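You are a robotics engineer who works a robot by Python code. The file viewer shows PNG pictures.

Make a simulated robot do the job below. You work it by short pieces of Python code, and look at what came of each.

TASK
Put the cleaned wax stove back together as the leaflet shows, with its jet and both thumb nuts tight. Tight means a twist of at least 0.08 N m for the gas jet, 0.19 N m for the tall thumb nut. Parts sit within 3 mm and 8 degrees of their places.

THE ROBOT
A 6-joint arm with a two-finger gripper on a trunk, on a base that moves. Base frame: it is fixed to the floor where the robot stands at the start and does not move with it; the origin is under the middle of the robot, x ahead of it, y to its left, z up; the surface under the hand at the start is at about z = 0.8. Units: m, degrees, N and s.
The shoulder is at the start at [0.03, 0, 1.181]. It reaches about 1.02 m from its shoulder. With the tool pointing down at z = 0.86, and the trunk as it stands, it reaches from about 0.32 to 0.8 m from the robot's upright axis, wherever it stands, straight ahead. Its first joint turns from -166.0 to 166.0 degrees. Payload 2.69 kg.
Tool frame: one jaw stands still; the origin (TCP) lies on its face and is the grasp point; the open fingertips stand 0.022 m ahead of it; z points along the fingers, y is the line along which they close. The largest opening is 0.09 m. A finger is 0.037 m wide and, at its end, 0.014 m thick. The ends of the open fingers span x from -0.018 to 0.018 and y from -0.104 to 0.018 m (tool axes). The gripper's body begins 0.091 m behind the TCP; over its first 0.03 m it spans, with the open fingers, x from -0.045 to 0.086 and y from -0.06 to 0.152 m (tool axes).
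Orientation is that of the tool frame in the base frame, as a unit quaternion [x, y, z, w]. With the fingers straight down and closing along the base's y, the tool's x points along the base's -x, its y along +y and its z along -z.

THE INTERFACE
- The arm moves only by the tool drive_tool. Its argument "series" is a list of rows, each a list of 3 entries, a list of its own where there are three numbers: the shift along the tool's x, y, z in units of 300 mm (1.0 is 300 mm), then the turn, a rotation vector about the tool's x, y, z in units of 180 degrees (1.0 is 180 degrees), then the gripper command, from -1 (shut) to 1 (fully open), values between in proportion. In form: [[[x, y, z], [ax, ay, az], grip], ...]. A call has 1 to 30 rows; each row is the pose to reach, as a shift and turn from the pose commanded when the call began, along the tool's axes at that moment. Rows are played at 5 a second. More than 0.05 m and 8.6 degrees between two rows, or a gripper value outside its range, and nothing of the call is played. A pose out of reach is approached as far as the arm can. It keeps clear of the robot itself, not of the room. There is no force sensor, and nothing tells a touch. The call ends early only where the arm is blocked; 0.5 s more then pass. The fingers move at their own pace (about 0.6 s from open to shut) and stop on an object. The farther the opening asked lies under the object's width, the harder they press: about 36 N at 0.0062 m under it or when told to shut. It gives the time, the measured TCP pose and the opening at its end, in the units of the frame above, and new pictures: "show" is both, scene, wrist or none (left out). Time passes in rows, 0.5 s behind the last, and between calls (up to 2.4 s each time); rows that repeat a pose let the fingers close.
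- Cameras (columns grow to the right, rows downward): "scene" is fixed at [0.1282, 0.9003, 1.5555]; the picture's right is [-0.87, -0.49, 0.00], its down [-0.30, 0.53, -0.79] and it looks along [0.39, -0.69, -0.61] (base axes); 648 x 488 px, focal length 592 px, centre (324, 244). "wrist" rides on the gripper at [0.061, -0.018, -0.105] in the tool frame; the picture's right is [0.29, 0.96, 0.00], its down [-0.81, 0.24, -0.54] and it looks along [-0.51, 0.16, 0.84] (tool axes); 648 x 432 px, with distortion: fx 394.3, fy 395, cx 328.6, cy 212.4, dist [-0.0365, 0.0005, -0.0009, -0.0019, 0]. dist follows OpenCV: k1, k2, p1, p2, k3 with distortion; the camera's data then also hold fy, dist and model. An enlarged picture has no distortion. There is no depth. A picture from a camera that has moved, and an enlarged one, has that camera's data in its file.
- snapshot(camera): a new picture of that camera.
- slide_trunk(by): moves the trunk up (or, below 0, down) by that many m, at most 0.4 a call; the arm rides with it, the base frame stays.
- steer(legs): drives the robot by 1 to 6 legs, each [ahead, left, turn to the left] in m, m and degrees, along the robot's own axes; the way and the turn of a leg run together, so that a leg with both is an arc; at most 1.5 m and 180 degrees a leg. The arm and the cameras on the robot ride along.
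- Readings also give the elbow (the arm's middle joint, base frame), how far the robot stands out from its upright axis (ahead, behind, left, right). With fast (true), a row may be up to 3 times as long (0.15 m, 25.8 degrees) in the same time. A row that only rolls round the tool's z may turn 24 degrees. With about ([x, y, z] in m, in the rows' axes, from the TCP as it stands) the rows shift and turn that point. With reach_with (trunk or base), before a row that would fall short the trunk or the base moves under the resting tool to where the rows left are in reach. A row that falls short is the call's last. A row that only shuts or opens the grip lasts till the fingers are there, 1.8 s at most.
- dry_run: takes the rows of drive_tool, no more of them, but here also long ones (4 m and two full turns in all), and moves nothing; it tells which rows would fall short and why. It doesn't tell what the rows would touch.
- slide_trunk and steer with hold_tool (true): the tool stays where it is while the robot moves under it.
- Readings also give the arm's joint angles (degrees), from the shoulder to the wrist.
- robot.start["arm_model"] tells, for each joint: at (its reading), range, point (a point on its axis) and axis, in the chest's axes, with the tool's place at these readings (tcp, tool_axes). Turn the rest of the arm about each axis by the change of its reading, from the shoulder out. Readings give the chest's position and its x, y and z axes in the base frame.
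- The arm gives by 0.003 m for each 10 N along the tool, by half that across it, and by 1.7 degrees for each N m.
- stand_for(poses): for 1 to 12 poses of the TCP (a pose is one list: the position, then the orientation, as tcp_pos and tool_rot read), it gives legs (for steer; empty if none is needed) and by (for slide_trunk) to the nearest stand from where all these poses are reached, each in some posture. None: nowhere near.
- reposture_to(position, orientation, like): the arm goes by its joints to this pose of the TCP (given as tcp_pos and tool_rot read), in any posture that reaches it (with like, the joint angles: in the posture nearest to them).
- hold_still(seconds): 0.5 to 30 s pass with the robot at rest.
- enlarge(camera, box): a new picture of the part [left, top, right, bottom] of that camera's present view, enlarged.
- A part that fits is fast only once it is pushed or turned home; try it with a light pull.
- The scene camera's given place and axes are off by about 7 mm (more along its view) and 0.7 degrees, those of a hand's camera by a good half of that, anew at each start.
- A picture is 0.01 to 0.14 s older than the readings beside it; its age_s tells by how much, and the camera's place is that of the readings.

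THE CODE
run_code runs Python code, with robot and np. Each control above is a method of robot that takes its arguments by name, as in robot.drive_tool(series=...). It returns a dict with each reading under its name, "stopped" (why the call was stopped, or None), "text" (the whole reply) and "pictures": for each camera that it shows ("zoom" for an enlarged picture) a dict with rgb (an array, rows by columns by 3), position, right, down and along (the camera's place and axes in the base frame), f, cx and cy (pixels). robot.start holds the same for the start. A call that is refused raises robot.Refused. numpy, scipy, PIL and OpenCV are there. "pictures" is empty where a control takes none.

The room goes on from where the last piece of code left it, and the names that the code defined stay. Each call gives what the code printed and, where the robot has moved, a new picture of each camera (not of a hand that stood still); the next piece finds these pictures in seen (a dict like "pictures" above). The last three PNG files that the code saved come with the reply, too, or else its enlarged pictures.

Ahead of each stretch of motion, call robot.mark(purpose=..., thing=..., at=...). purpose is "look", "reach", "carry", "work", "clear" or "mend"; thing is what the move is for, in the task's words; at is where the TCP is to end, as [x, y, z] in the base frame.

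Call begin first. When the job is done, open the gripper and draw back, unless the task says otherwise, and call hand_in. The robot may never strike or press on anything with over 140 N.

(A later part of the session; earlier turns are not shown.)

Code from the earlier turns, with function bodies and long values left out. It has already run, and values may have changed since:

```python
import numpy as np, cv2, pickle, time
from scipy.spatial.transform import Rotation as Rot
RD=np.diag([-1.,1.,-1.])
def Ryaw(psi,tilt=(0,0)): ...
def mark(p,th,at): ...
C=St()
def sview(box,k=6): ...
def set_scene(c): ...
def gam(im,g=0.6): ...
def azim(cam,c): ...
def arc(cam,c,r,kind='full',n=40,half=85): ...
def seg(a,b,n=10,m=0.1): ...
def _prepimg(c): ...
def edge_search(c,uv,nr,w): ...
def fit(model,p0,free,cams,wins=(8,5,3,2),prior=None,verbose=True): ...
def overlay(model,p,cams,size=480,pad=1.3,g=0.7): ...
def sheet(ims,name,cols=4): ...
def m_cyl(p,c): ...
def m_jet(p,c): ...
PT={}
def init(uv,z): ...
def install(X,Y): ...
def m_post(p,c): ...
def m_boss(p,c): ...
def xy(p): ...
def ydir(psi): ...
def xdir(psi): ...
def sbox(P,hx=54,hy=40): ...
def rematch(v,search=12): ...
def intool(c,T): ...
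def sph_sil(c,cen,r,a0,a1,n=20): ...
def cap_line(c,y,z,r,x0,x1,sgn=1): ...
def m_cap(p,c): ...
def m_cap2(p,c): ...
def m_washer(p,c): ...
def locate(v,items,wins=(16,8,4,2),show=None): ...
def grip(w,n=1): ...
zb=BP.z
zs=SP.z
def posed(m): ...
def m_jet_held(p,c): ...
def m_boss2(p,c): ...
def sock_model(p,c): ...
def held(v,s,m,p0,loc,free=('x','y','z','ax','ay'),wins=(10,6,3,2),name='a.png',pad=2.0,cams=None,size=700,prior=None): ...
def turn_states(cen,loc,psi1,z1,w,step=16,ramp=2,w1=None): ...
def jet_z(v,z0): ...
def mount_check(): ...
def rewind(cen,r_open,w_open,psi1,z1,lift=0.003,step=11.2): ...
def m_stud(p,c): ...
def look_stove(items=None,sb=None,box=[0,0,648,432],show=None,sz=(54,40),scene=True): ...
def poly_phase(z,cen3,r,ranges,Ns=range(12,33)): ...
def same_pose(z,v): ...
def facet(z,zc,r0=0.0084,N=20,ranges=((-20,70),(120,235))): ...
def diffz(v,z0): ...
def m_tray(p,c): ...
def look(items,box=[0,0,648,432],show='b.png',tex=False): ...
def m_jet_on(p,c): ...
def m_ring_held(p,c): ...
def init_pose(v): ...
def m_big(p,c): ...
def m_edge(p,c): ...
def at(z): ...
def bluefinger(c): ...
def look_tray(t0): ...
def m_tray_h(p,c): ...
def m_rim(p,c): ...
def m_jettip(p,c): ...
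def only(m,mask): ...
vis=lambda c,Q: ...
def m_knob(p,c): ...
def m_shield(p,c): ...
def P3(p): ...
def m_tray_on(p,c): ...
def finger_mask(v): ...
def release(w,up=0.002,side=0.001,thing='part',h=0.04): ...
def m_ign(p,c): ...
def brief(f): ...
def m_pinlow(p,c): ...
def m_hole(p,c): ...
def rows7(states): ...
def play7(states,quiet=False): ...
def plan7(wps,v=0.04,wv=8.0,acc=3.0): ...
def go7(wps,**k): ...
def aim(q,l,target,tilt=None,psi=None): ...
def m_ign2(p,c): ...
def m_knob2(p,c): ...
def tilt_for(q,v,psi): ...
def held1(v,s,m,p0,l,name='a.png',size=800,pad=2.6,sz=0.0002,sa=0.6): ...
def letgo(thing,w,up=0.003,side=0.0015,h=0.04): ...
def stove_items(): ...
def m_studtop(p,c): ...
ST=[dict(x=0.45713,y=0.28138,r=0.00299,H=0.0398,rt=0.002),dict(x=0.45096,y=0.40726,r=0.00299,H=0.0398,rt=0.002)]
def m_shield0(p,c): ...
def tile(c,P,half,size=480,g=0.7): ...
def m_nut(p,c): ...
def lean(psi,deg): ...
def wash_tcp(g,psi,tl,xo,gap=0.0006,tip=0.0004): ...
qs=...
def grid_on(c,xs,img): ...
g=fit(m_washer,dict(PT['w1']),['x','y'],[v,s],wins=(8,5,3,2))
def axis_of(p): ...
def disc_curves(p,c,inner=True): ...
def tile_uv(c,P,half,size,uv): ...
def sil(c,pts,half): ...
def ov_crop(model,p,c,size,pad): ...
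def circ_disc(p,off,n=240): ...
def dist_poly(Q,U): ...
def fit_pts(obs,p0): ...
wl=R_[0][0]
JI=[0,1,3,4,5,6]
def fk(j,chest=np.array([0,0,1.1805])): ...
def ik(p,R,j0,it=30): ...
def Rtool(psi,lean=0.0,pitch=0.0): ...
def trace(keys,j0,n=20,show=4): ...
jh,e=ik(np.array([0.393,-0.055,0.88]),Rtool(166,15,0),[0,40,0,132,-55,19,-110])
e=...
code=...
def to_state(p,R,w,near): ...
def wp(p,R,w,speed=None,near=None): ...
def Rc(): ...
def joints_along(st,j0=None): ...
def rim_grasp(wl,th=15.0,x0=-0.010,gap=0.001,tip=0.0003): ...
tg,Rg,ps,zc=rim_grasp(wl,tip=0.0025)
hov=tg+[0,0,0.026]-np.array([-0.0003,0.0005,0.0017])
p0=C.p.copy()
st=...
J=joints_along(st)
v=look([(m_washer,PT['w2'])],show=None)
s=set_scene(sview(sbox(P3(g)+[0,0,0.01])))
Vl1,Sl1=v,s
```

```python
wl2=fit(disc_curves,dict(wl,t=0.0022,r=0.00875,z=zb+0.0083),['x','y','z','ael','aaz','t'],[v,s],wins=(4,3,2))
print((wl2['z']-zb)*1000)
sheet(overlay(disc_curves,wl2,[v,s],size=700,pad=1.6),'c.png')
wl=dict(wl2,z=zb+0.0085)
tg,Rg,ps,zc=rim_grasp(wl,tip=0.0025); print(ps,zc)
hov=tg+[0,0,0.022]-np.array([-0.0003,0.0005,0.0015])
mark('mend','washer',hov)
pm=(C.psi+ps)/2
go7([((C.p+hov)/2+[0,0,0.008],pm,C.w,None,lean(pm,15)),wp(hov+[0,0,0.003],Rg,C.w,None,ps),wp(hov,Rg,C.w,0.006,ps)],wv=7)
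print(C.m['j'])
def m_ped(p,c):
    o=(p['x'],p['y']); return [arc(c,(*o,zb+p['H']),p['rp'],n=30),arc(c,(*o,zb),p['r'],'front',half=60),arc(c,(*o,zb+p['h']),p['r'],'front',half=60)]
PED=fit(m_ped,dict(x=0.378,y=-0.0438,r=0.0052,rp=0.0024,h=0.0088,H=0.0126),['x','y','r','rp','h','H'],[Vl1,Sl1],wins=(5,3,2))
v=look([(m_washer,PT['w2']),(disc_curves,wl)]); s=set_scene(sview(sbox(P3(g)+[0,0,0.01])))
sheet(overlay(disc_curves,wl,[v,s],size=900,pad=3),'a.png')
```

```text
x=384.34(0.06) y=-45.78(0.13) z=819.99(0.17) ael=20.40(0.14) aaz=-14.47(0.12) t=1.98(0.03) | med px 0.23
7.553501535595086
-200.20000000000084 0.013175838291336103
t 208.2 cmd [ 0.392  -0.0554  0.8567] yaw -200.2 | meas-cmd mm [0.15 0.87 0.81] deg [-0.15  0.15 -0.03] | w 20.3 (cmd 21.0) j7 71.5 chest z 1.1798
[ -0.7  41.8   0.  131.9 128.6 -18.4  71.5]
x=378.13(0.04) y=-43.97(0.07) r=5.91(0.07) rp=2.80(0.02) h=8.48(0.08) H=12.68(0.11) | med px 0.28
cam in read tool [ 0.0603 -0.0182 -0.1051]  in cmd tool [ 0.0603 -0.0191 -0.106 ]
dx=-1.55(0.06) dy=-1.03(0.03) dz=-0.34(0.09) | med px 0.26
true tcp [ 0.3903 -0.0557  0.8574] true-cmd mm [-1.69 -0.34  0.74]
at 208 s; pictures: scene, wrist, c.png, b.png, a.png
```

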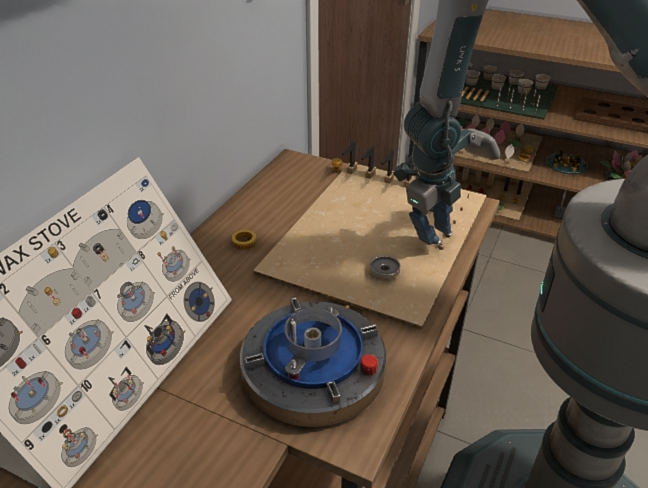

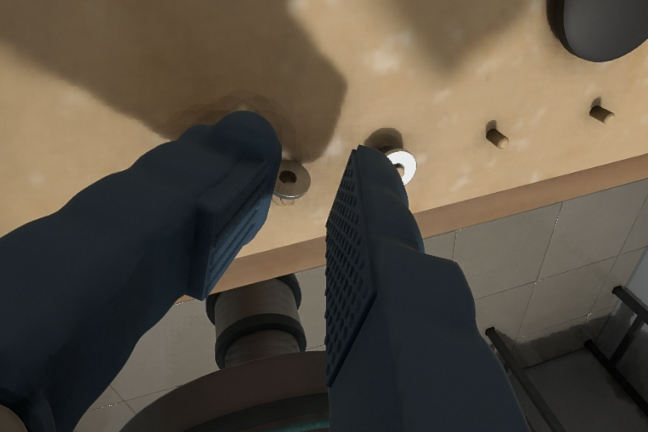

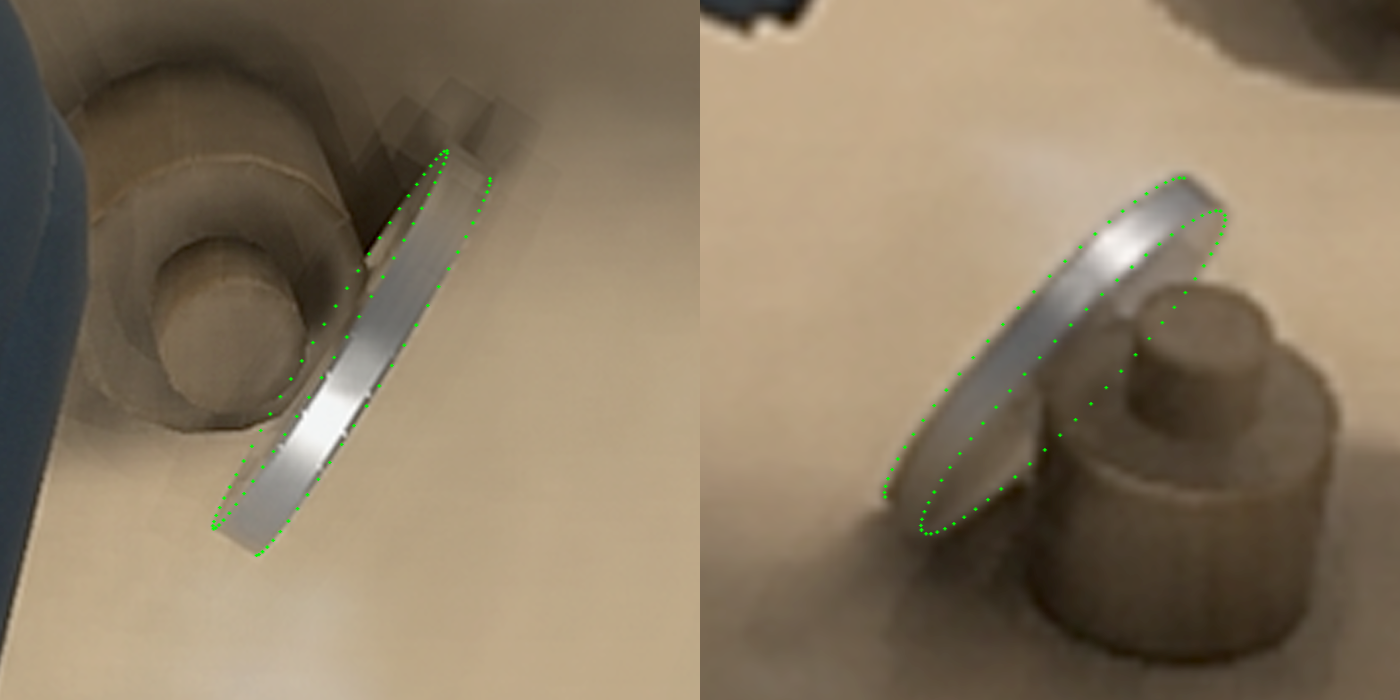

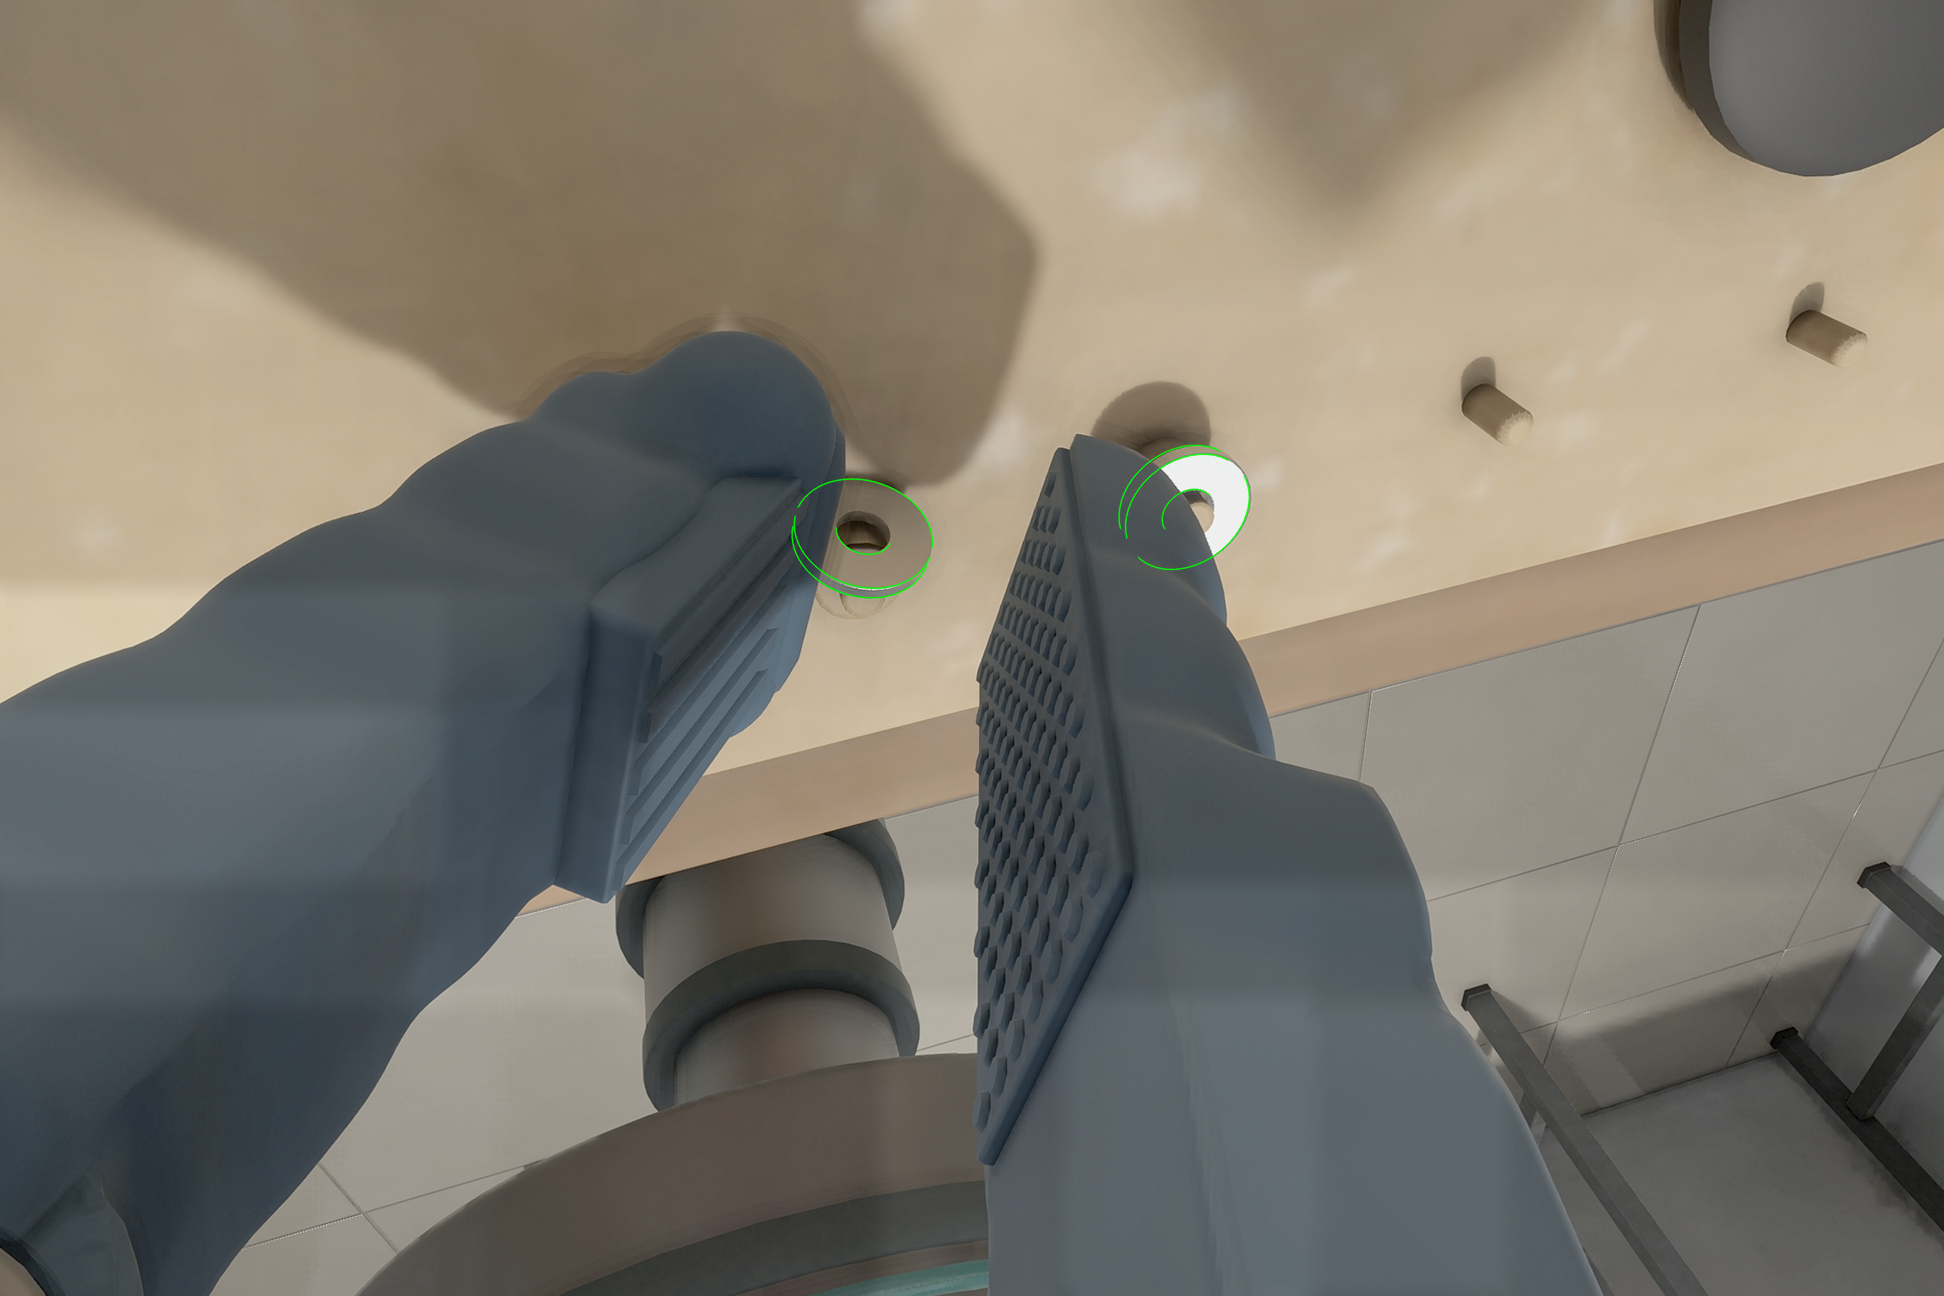

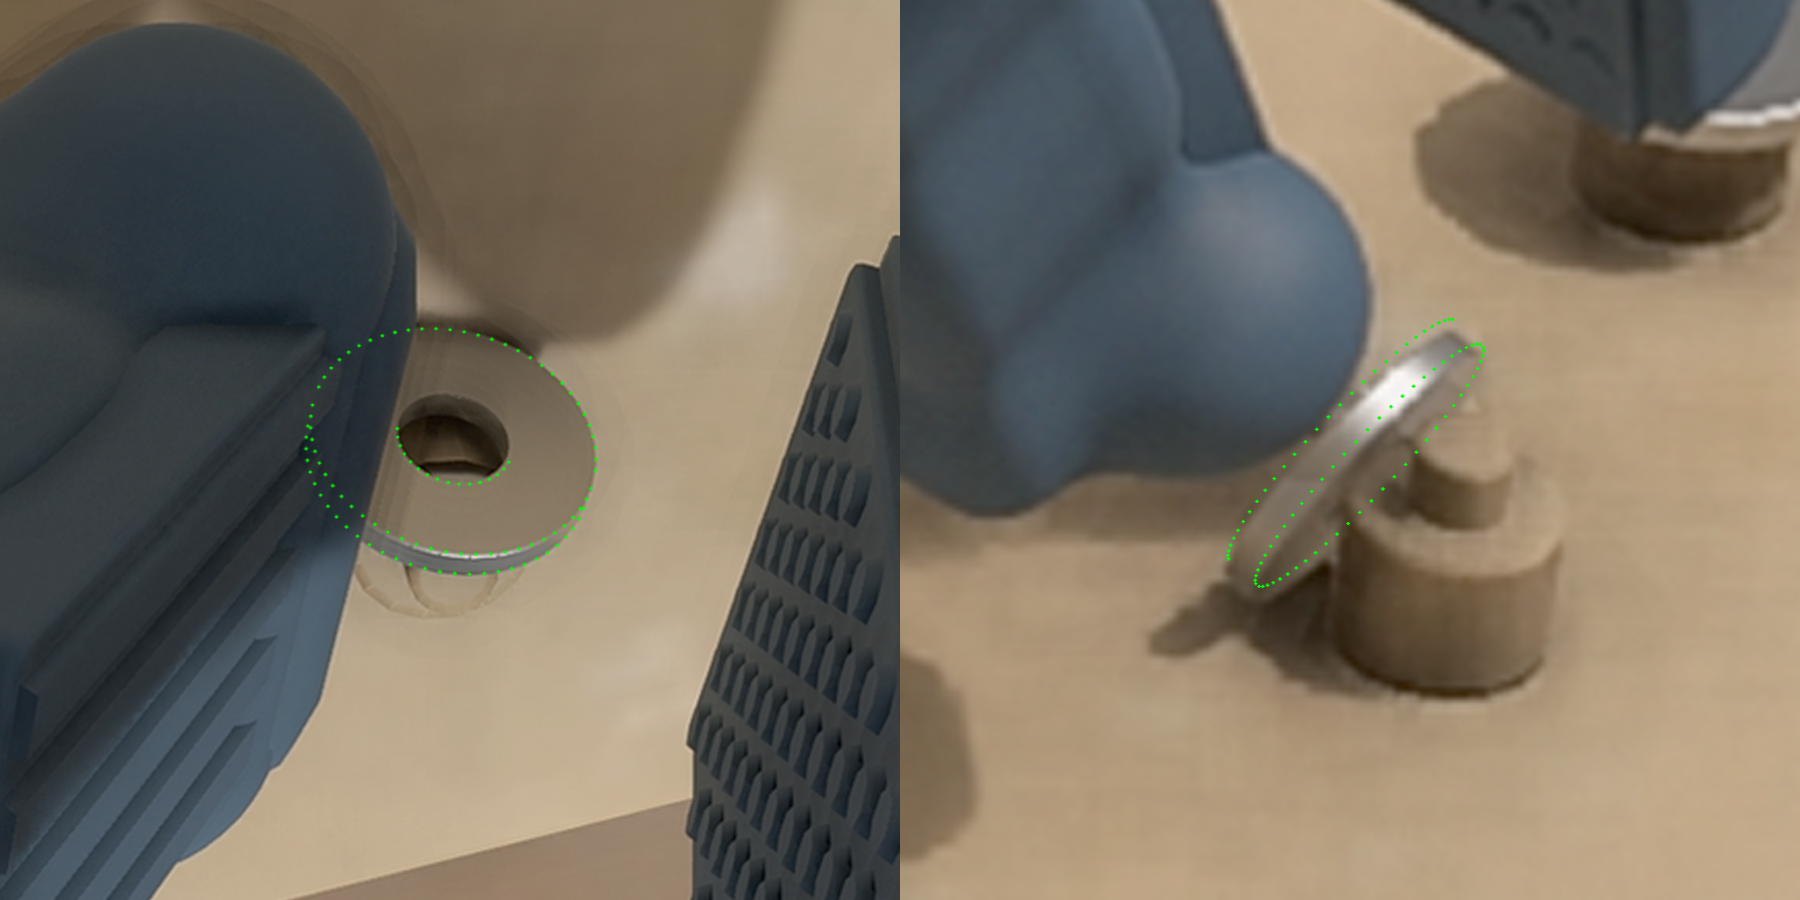

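```python
PT['w2']['t']=0.002
def joint(p,c):
    k=0 if c is Vl1 else 1 if c is v else None
    d=np.zeros(3) if k is None else np.array([p['dx%d'%k],p['dy%d'%k],p['dz%d'%k]])
    el=np.radians(p['ael']); w_=dict(p,z=zb+p['hb']+0.00875*np.cos(el)+0.001*np.sin(el),t=0.002,r=0.00875)
    cu=disc_curves(w_,c)+m_washer(dict(PT['w2'],x=p['x2'],y=p['y2'],h=p['h2']),c)
    if c is not v: cu+=m_ped(dict(PED,x=p['xp'],y=p['yp']),c)
    return [P-d for P in cu]
p0=dict(x=wl['x'],y=wl['y'],ael=20.4,aaz=-14.5,hb=0.0,x2=PT['w2']['x'],y2=PT['w2']['y'],h2=PT['w2']['h'],xp=PED['x'],yp=PED['y'],**{'d%s%d'%(a,k):0.0 for a in 'xyz' for k in (0,1)})
pj=fit(joint,p0,[k for k in p0 if k!='hb'],[Vl1,v,Sl1,s],wins=(6,4,3,2),prior={'d%s%d'%(a,k):(0,0.002) for a in 'xyz' for k in (0,1)})
d1=np.array([pj['dx1'],pj['dy1'],pj['dz1']]); print('true-cmd',(C.err+d1)*1000)
wl=dict(pj,z=zb+0.00875*np.cos(np.radians(pj['ael']))+0.001*np.sin(np.radians(pj['ael'])),t=0.002,r=0.00875)
sheet(overlay(joint,pj,[v,s],size=950,pad=1.3),'a.png')
```

```text
x=383.95(0.02) y=-45.01(0.06) ael=20.81(0.10) aaz=-14.39(0.11) x2=380.10(0.03) y2=-87.96(0.06) h2=11.46(0.04) xp=378.05(0.03) yp=-43.84(0.04) dx0=0.07(0.05) dx1=-0.05(0.13) dy0=-0.10(0.09) dy1=0.82(0.08) dz0=-0.53(0.14) dz1=0.60(0.18) | med px 0.27
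true-cmd [-1.7378  0.4786  1.3436]
at 208 s; pictures: a.png
```

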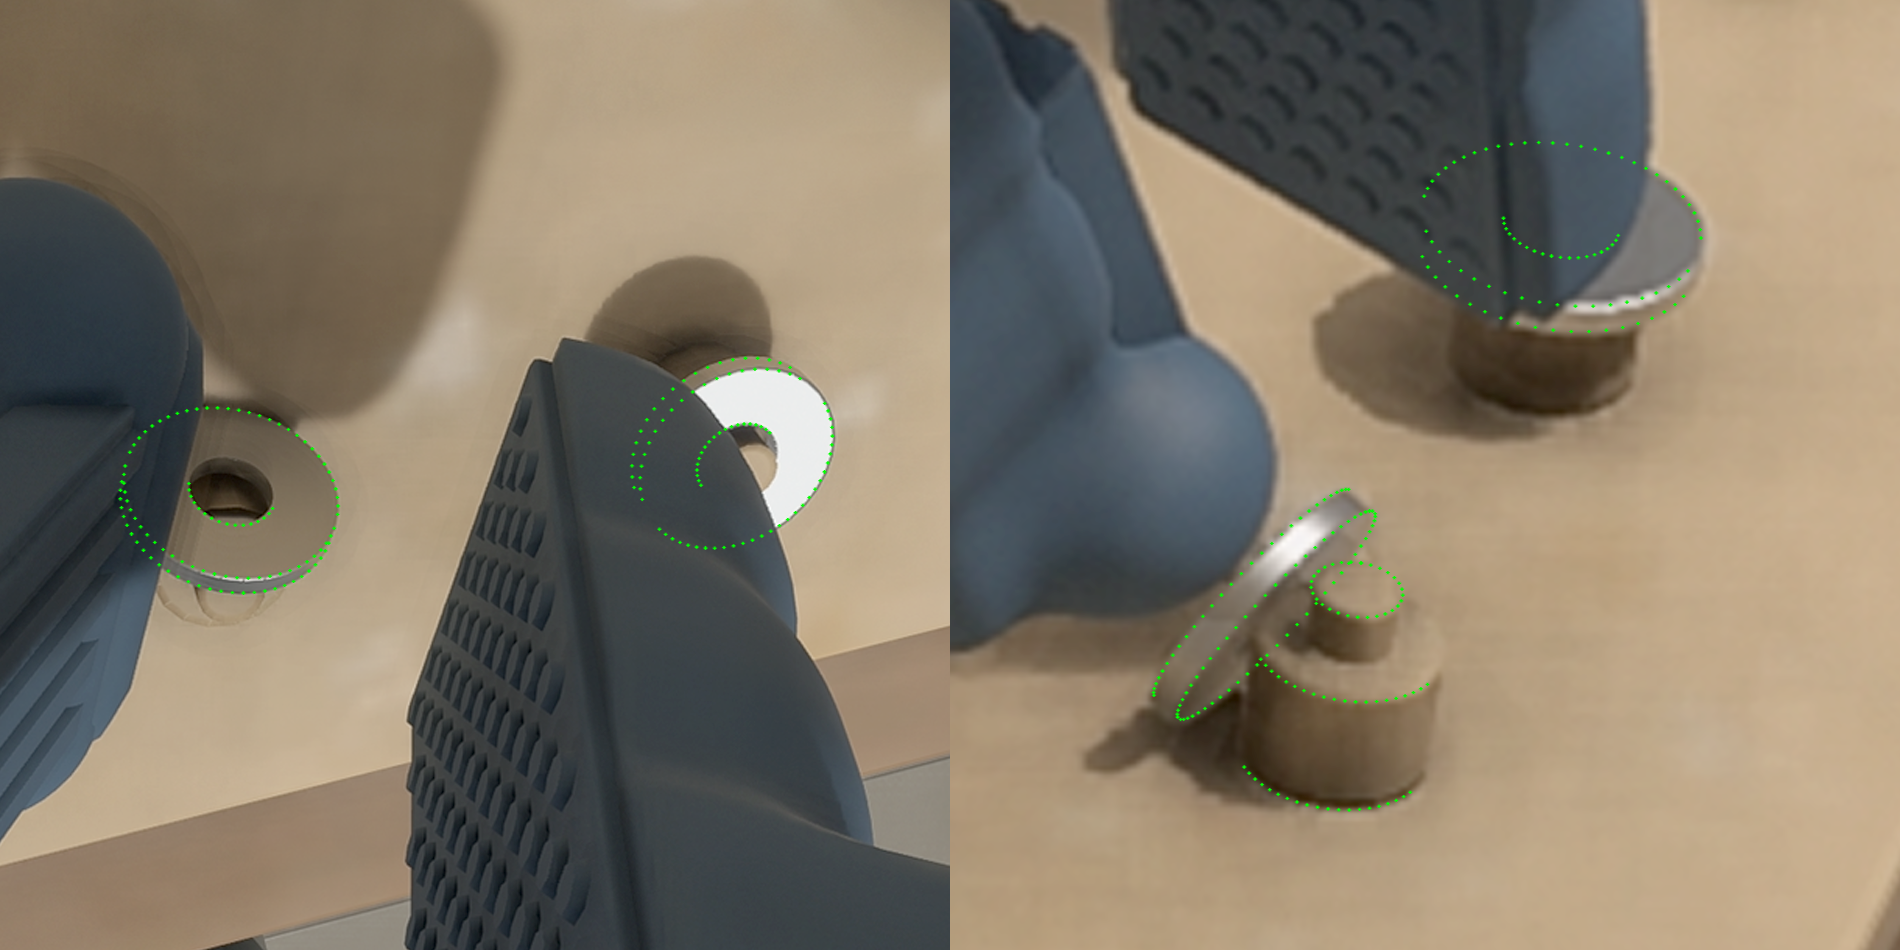

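```python
err=C.err+d1
PT['w2'].update(x=pj['x2'],y=pj['y2'],h=pj['h2'])
tg,Rg,ps,zc=rim_grasp(wl,gap=0.0021,tip=0.0025); tg=tg-err
mark('mend','washer',tg)
go7([wp(tg+[0,0,0.006],Rg,C.w,0.008,ps),wp(tg,Rg,C.w,0.003,ps)],acc=2)
v=look([(m_washer,PT['w2']),(disc_curves,wl)],show=None); s=set_scene(sview(sbox(P3(g)+[0,0,0.01])))
def intool(v,P): return v.T[1].T@(np.array(P)-v.T[0])
print('tip z above board',((v.T[0]+v.T[1]@[0,0,0.022])[2]-zb)*1000,'washer centre in tool',(intool(v,P3(wl))*1000).round(2),(v.T[1].T@axis_of(wl)).round(3))
sheet(overlay(disc_curves,wl,[v,s],size=900,pad=3),'a.png')
```

```text
t 209.5 cmd [ 0.3926 -0.0557  0.8348] yaw -200.2 | meas-cmd mm [ 0.6  -0.65  1.85] deg [-0.12  0.28  0.07] | w 20.3 (cmd 21.0) j7 77.4 chest z 1.1798
cam in read tool [ 0.0588 -0.0188 -0.106 ]  in cmd tool [ 0.0599 -0.0185 -0.1074]
dx=-1.52(0.05) dy=-0.39(0.03) dz=-0.02(0.06) | med px 0.48
true tcp [ 0.3909 -0.0558  0.8368] true-cmd mm [-1.69 -0.2   1.94]
tip z above board 3.1146670819472977 washer centre in tool [-10.23 -11.66  13.24] [ 0.929  0.003 -0.37 ]
at 210 s; pictures: scene, wrist, a.png
```

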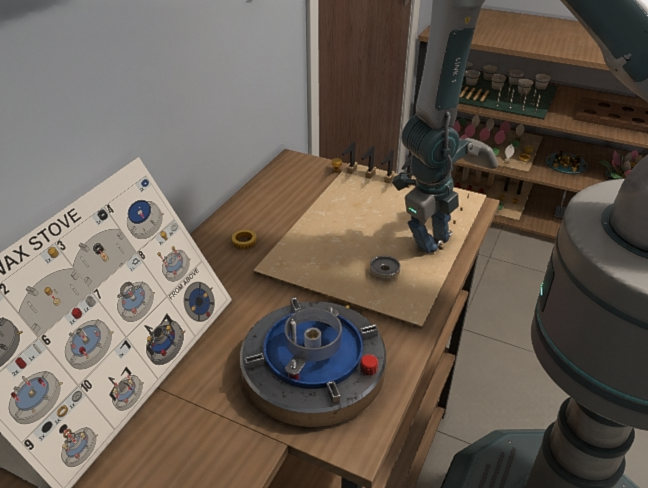

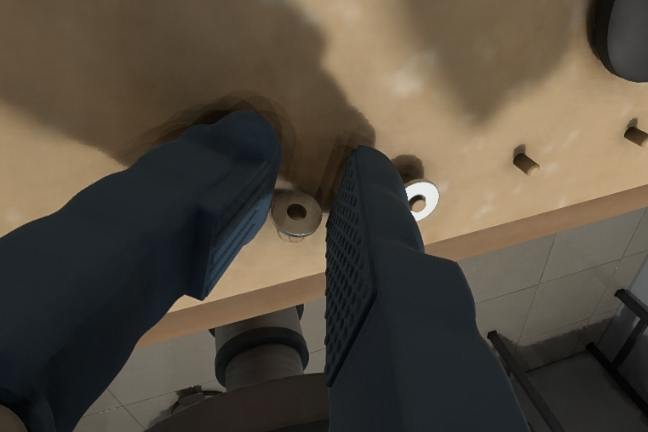

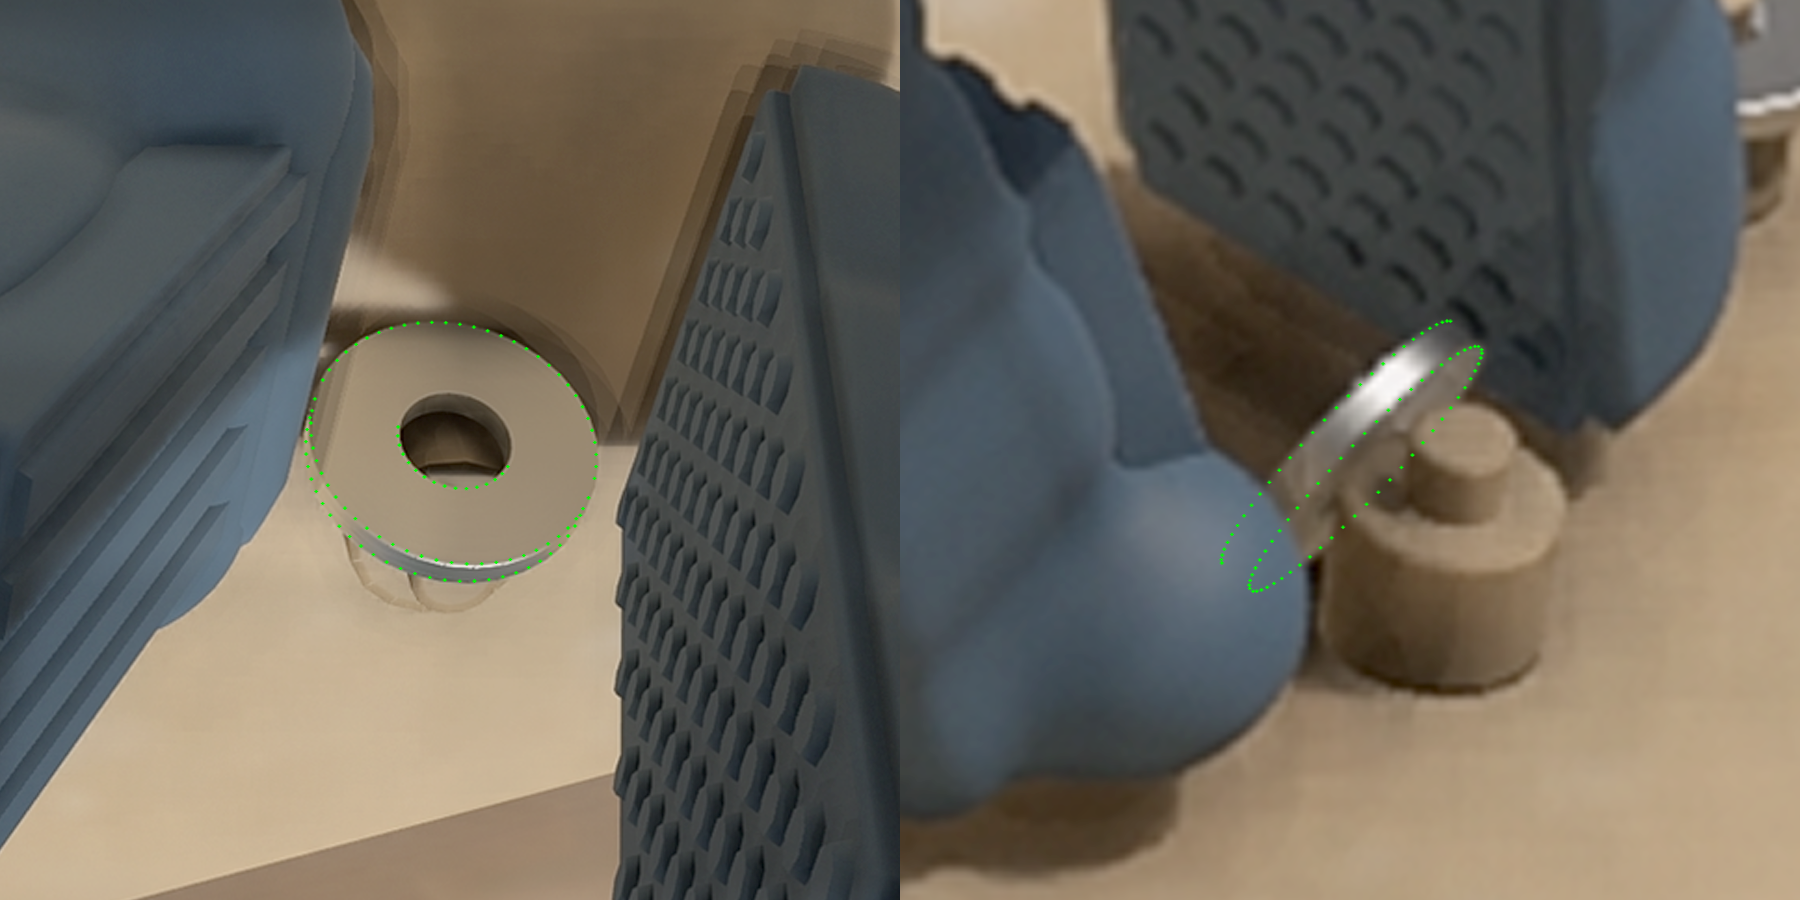

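```python
p0=C.p.copy(); yh=ydir(C.psi); sh=-yh*0.0014
play7([np.r_[p0+sh-[0,0,0.0008],C.psi,0.021],np.r_[p0+sh-[0,0,0.002],C.psi,0.0178],np.r_[p0+sh-[0,0,0.0028],C.psi,0.0178],np.r_[p0+sh-[0,0,0.0028],C.psi,0.0145],np.r_[p0+sh-[0,0,0.0028],C.psi,0.0145]])
v=look([(m_washer,PT['w2'])],show=None); s=set_scene(sview(sbox(P3(g)+[0,0,0.01])))
print('tip z above board',((v.T[0]+v.T[1]@[0,0,0.022])[2]-zb)*1000,'washer centre in tool',(intool(v,P3(wl))*1000).round(2))
sheet(overlay(disc_curves,wl,[v,s],size=900,pad=3),'a.png')
```

```text
t 211.2 cmd [ 0.3931 -0.0543  0.832 ] yaw -200.2 | meas-cmd mm [0.41 0.14 2.25] deg [-0.28  0.08  0.1 ] | w 15.6 (cmd 14.5) j7 78.1 chest z 1.1798
cam in read tool [ 0.0596 -0.0183 -0.1053]  in cmd tool [ 0.0598 -0.0186 -0.1075]
dx=-0.93(0.15) dy=0.34(0.11) dz=0.55(0.18) | med px 0.22
true tcp [ 0.3919 -0.0535  0.8347] true-cmd mm [-1.17  0.87  2.65]
tip z above board 1.019232644216439 washer centre in tool [-10.35  -8.61  11.92]
at 211 s; pictures: scene, wrist, a.png
```

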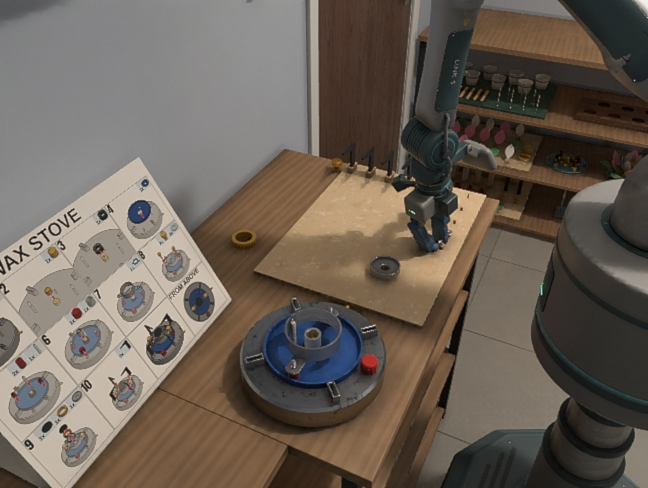

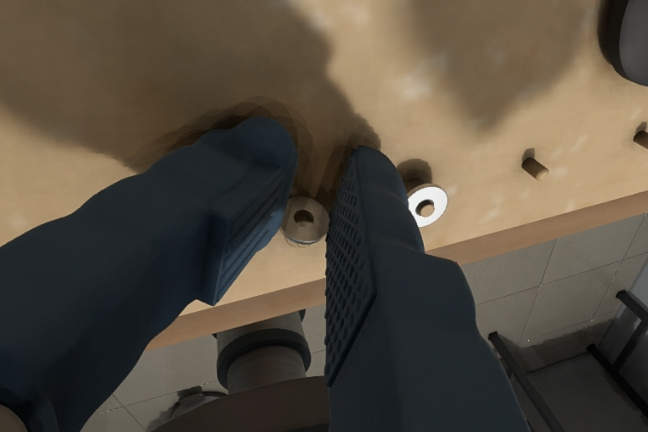

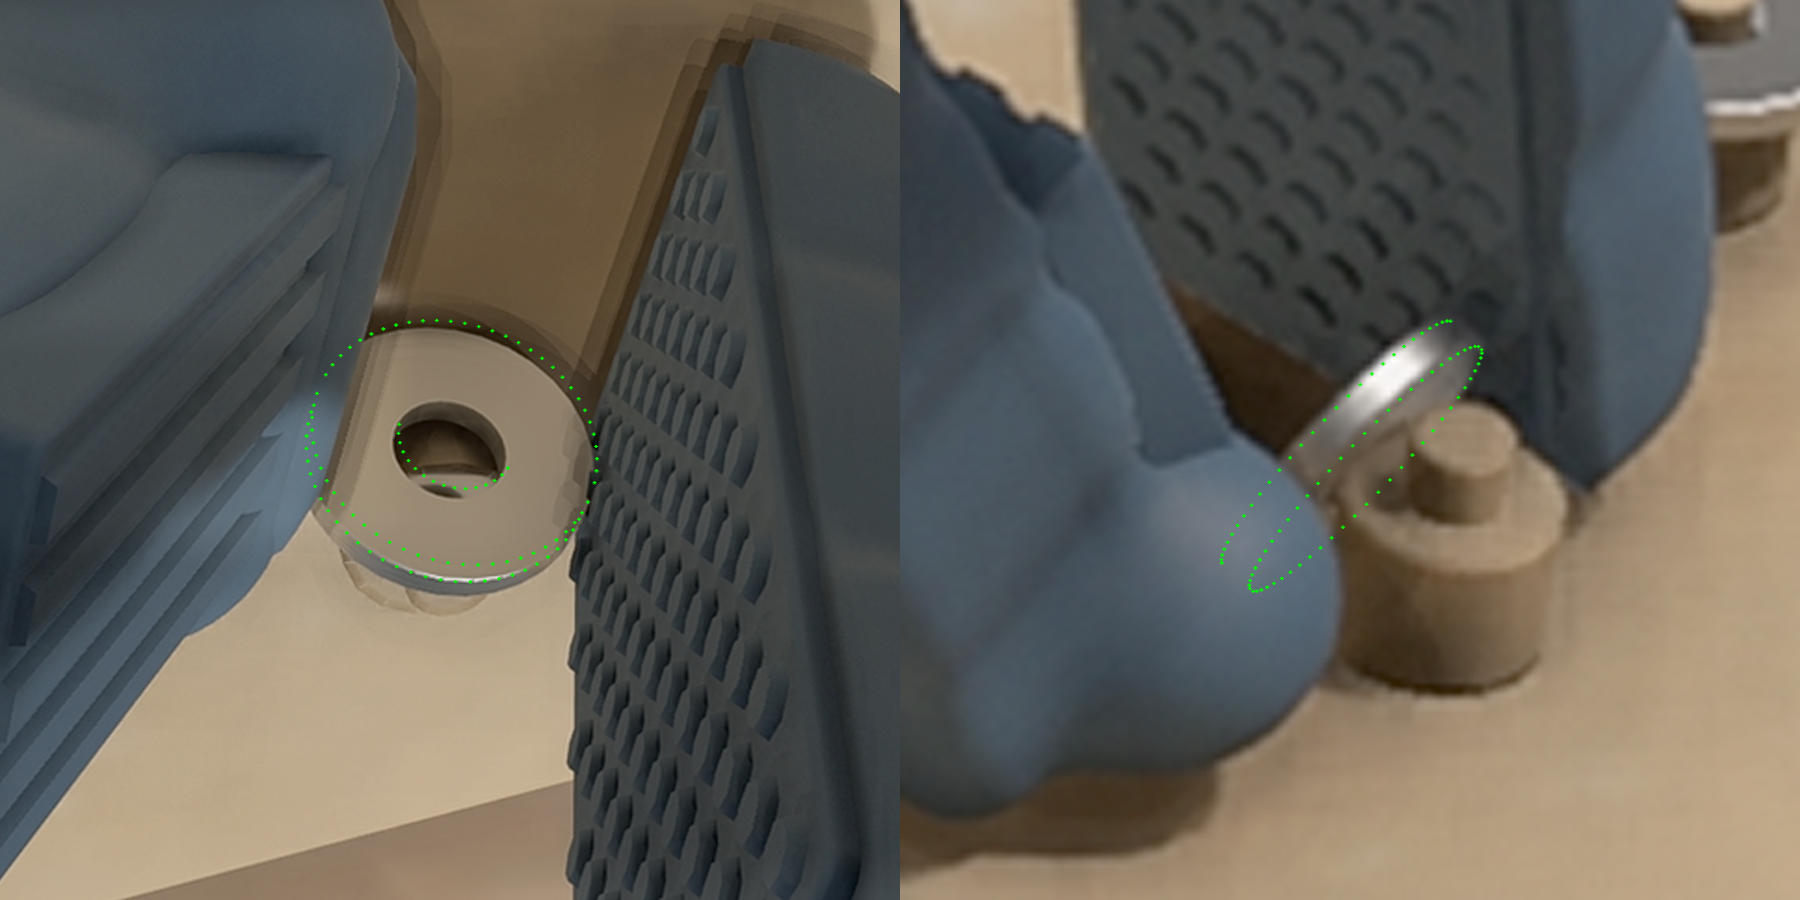

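```python
Vg0=v
wq=fit(disc_curves,dict(wl,z=wl['z']+0.0005),['x','y','z','ael','aaz'],[v,s],wins=(10,6,3,2),prior=dict(ael=(21,3),aaz=(-14,3)))
lw=intool(v,P3(wq)); aw=v.T[1].T@axis_of(wq); print((lw*1000).round(2),aw.round(3))
p0=C.p.copy(); a_=axis_of(wl); dirn=np.array([a_[0]*0.25,a_[1]*0.25,1])
mark('mend','washer',p0+dirn*0.004)
play7([np.r_[p0+dirn*h,C.psi,C.w] for h in (0.0012,0.0026,0.004)])
v=look([(m_washer,PT['w2'])],show=None); s=set_scene(sview(sbox(P3(g)+[0,0,0.01])))
def pred(v,lw,aw):
    P=v.T[0]+v.T[1]@lw; a=v.T[1]@aw
    return dict(x=P[0],y=P[1],z=P[2],ael=np.degrees(np.arcsin(a[2])),aaz=np.degrees(np.arctan2(a[1],a[0])),t=0.002,r=0.00875)
sheet(overlay(disc_curves,pred(v,lw,aw),[v,s],size=900,pad=3),'a.png')
```

```text
x=383.98(0.03) y=-44.49(0.02) z=822.02(0.03) ael=22.57(0.20) aaz=-14.16(0.28) | med px 0.38
[-10.51  -8.82  10.78] [ 0.917  0.009 -0.398]
t 212.1 cmd [ 0.394  -0.0546  0.836 ] yaw -200.2 | meas-cmd mm [0.81 0.27 1.55] deg [-0.16  0.06  0.1 ] | w 15.6 (cmd 14.5) j7 76.3 chest z 1.1798
cam in read tool [ 0.0592 -0.0188 -0.1056]  in cmd tool [ 0.0597 -0.0194 -0.1072]
dx=-0.83(0.16) dy=-0.10(0.12) dz=0.60(0.20) | med px 0.21
true tcp [ 0.3931 -0.0538  0.8383] true-cmd mm [-0.88  0.73  2.3 ]
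at 212 s; pictures: scene, wrist, a.png
```

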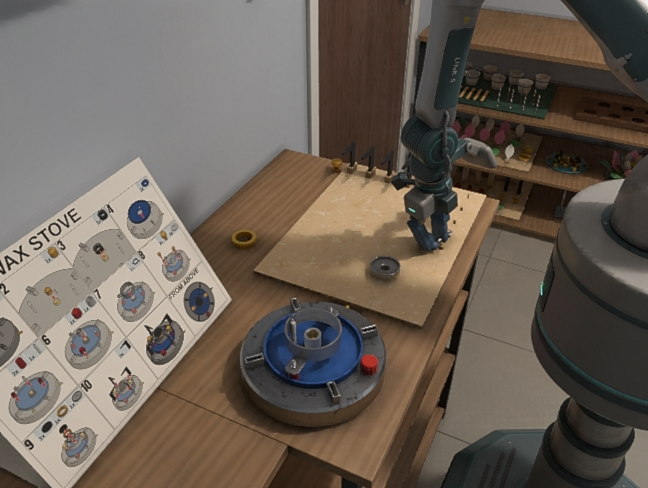

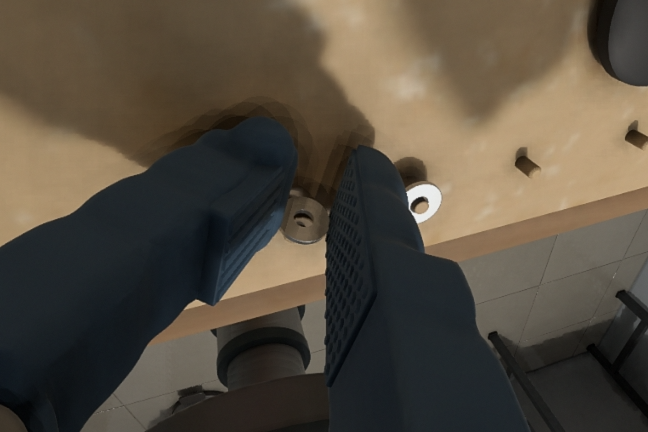

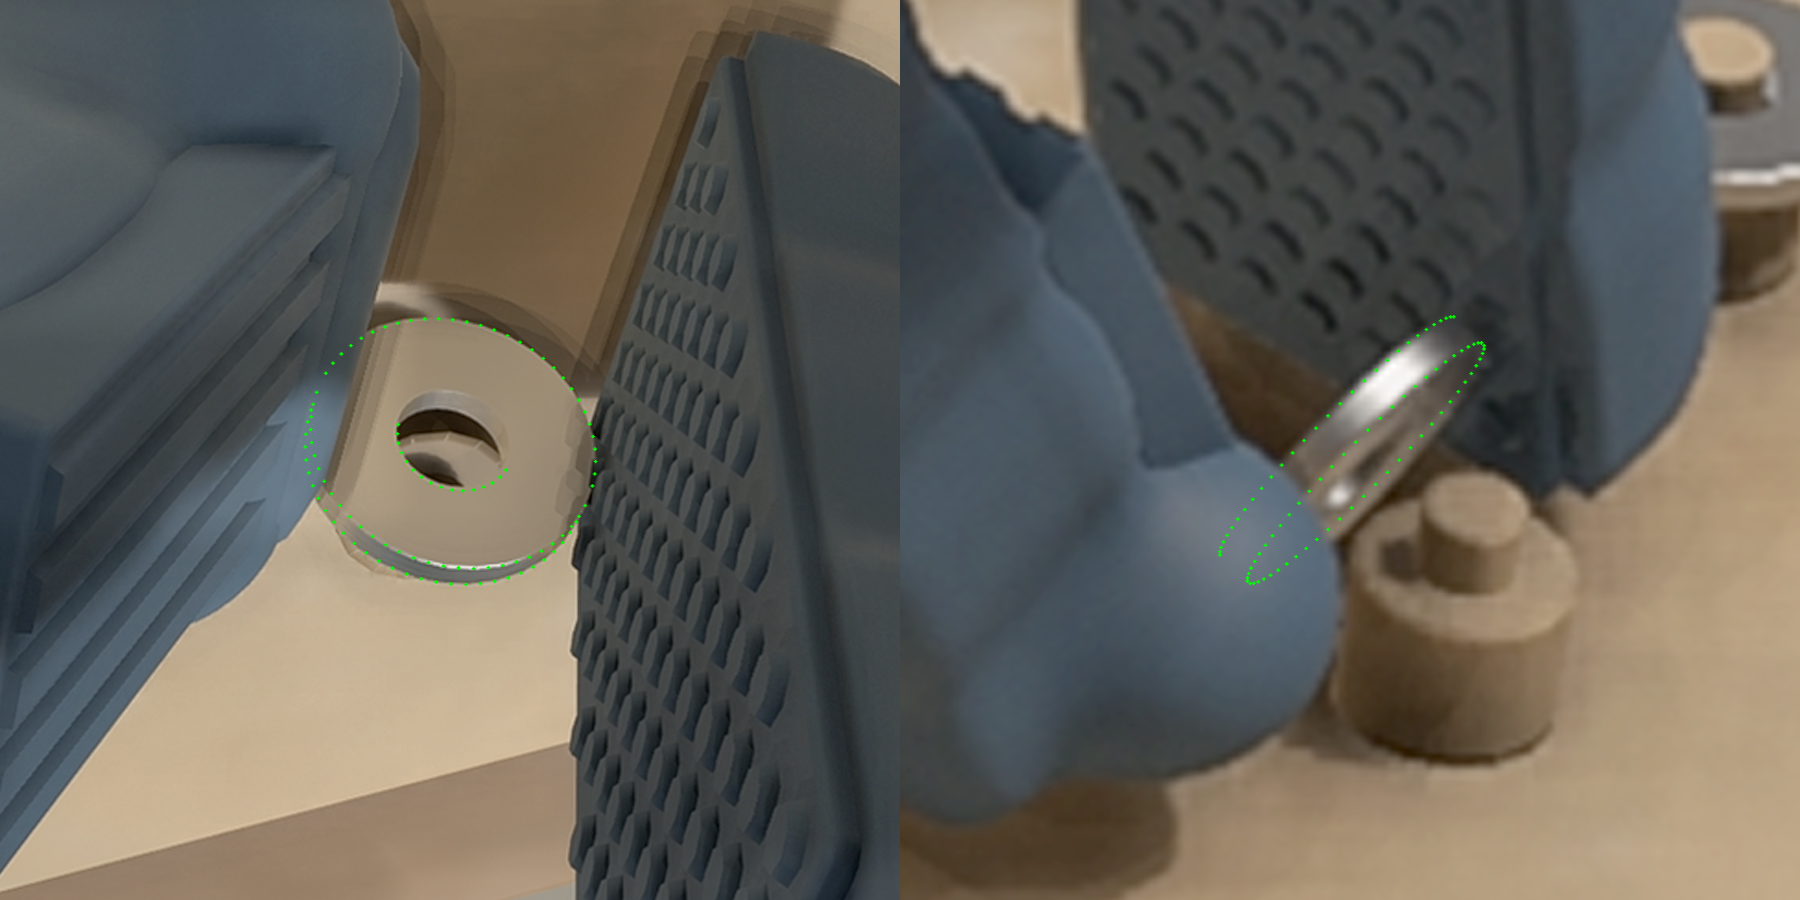

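```python
def level_R(aw,psi):
    """hand orientation that makes the in-tool axis aw upright, closing axis at yaw psi"""
    a=aw/np.linalg.norm(aw); y=np.array([0,1.0,0]); y=y-a*(a@y); y/=np.linalg.norm(y)
    A=np.c_[a,y,np.cross(a,y)]; u=np.array([0,0,1.0]); yw=ydir(psi); B=np.c_[u,yw,np.cross(u,yw)]
    return B@A.T
Rp=level_R(aw,-97.0); print(Rp.T.round(3))
s1=np.array([ST[0]['x'],ST[0]['y']]); s2=np.array([ST[1]['x'],ST[1]['y']])
out=-Rp[:,2]*[1,1,0]; out/=np.linalg.norm(out)
hovW=np.r_[s1,zs+0.050]+out*0.004-Rp@lw-np.array([-0.0005,0.0003,0.0017])
pU=C.p+dirn*0.012+[0,0,0.035]
jA,_=ik(pU,Rc(),C.m['j']); pE=hovW+out*0.03+[0,0,0.03]; jB,e=ik(pE,Rp,[-7,55,0,115,97,67,5]); print(jA.round(1),jB.round(1),e)
wps=[wp(C.p+dirn*0.012,Rc(),C.w,0.008),wp(pU,Rc(),C.w,0.02)]; near=C.psi
for u in np.linspace(0,1,13)[1:]:
    q_,Q_,_,_=fk(jA+(jB-jA)*u); w_=wp(q_,Q_,C.w,0.035,near); near=w_[1]; wps.append(w_); print(q_.round(3),round(near),np.round(w_[4]))
wps.append(wp(hovW,Rp,C.w,0.012,near))
st=plan7(wps,wv=7.0); print(len(st)); J=joints_along(st); print(J[::2].round(0))
print(robot.dry_run(series=rows7(st[:30]))['text'])
```

```text
[[ 0.041  0.396  0.917]
 [ 0.993 -0.122  0.009]
 [ 0.115  0.91  -0.398]]
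[ -0.2  38.7   0.  130.9 137.7 -21.   61.4] [ -3.2  51.4   0.  124.6  98.6  65.9   3.9] 3.1695452161467755e-09
[ 0.421 -0.036  0.872] -191 [-10.  -0.]
[ 0.443 -0.014  0.864] -183 [-5. -5.]
[0.462 0.01  0.859] -174 [ 1. -9.]
[0.478 0.037 0.857] -165 [  7. -13.]
[0.489 0.066 0.858] -156 [ 13. -15.]
[0.496 0.095 0.861] -148 [ 20. -17.]
[0.5   0.124 0.868] -139 [ 28. -18.]
[0.499 0.152 0.877] -131 [ 35. -18.]
[0.494 0.179 0.889] -122 [ 43. -17.]
[0.486 0.203 0.904] -113 [ 51. -15.]
[0.475 0.223 0.92 ] -105 [ 58. -12.]
[0.461 0.241 0.939] -97 [66. -8.]
29
[[ -0.  46. 130. 126. -17.  74.   0.]
 [ -0.  43. 130. 131. -19.  68.   0.]
 [ -0.  39. 131. 137. -18.  59.   0.]
 [ -1.  40. 130. 134. -10.  53.   0.]
 [ -1.  42. 129. 143.  -1.  34.   0.]
 [ -1.  43. 129. 123.   8.  43.   0.]
 [ -1.  44. 128. 120.  17.  37.   0.]
 [ -2.  45. 128. 116.  26.  31.   0.]
 [ -2.  47. 127. 112.  35.  25.   0.]
 [ -2.  48. 126. 109.  43.  19.   0.]
 [ -3.  49. 126. 105.  52.  13.   0.]
 [ -3.  51. 125. 101.  60.   8.   0.]
 [ -4.  52. 124. 100.  66.   4.   0.]
 [ -6.  55. 122. 102.  66.   3.   0.]
 [ -7.  56. 122. 103.  66.   2.   0.]]
every row is in reach
at 212 s; pictures: scene, wrist
```

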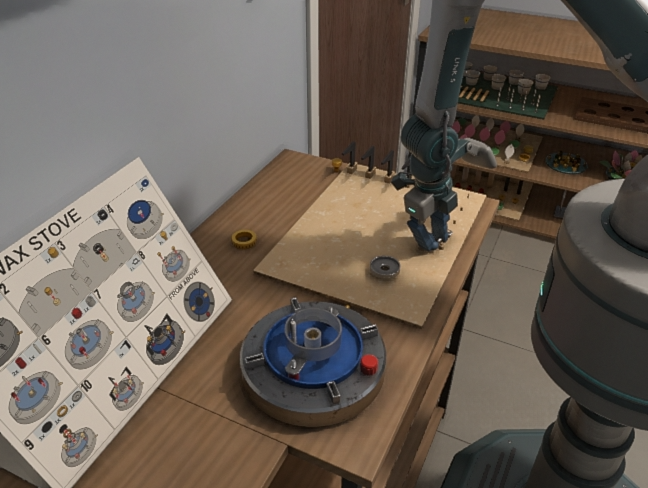

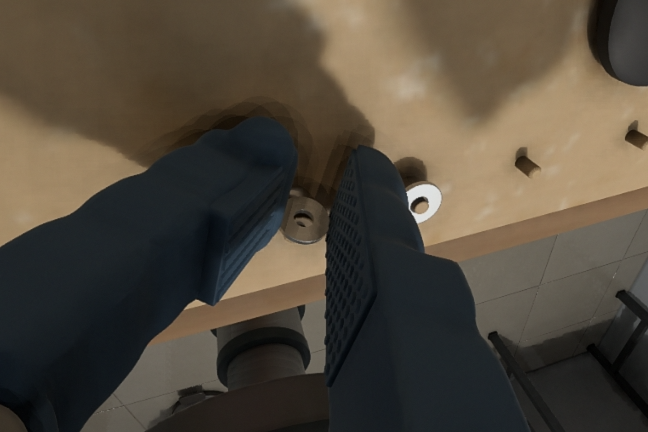

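```python
pU=C.p+dirn*0.012+[0.003,0,0.055]
jA,_=ik(pU,Rc(),C.m['j'])
wps=[wp(C.p+dirn*0.012,Rc(),C.w,0.008),wp(pU,Rc(),C.w,0.022)]; near=C.psi
for u in np.linspace(0,1,13)[1:]:
    q_,Q_,_,_=fk(jA+(jB-jA)*u); w_=wp(q_,Q_,C.w,0.035,near); near=w_[1]; wps.append(w_)
wps.append(wp(hovW,Rp,C.w,0.012,near))
st=plan7(wps,wv=7.0); print(len(st),st[6:,2].min())
t_=robot.dry_run(series=rows7(st[:30]))['text']; print(t_)
assert len(st)<=30 and 'every row' in t_
mark('carry','washer',hovW)
play7(st); print(C.m['j'])
EXTRA=[(m_studtop,ST[1]),(posed(m_shield0),qs)]
v,s=look_stove(sb=np.r_[s1,zs+0.045],show='b.png')
sheet(overlay(disc_curves,pred(v,lw,aw),[v,s],size=900,pad=3.5),'a.png')
```

```text
30 0.8706068328196852
every row is in reach
t 219.0 cmd [0.4651 0.2704 0.9087] yaw -96.7 | meas-cmd mm [0.93 0.41 2.86] deg [-0.1   0.16 -0.31] | w 15.6 (cmd 14.5) j7 1.5 chest z 1.1804
[ -7.5  55.2   0.  122.9 104.2  66.    1.5]
cam in read tool [ 0.0607 -0.0196 -0.1055]  in cmd tool [ 0.0638 -0.0189 -0.106 ]
dx=0.75(0.01) dy=0.94(0.02) dz=0.16(0.02) | med px 0.68
true tcp [0.4658 0.2715 0.9113] true-cmd mm [0.76 1.15 2.55]
at 219 s; pictures: scene, wrist, b.png, a.png
```

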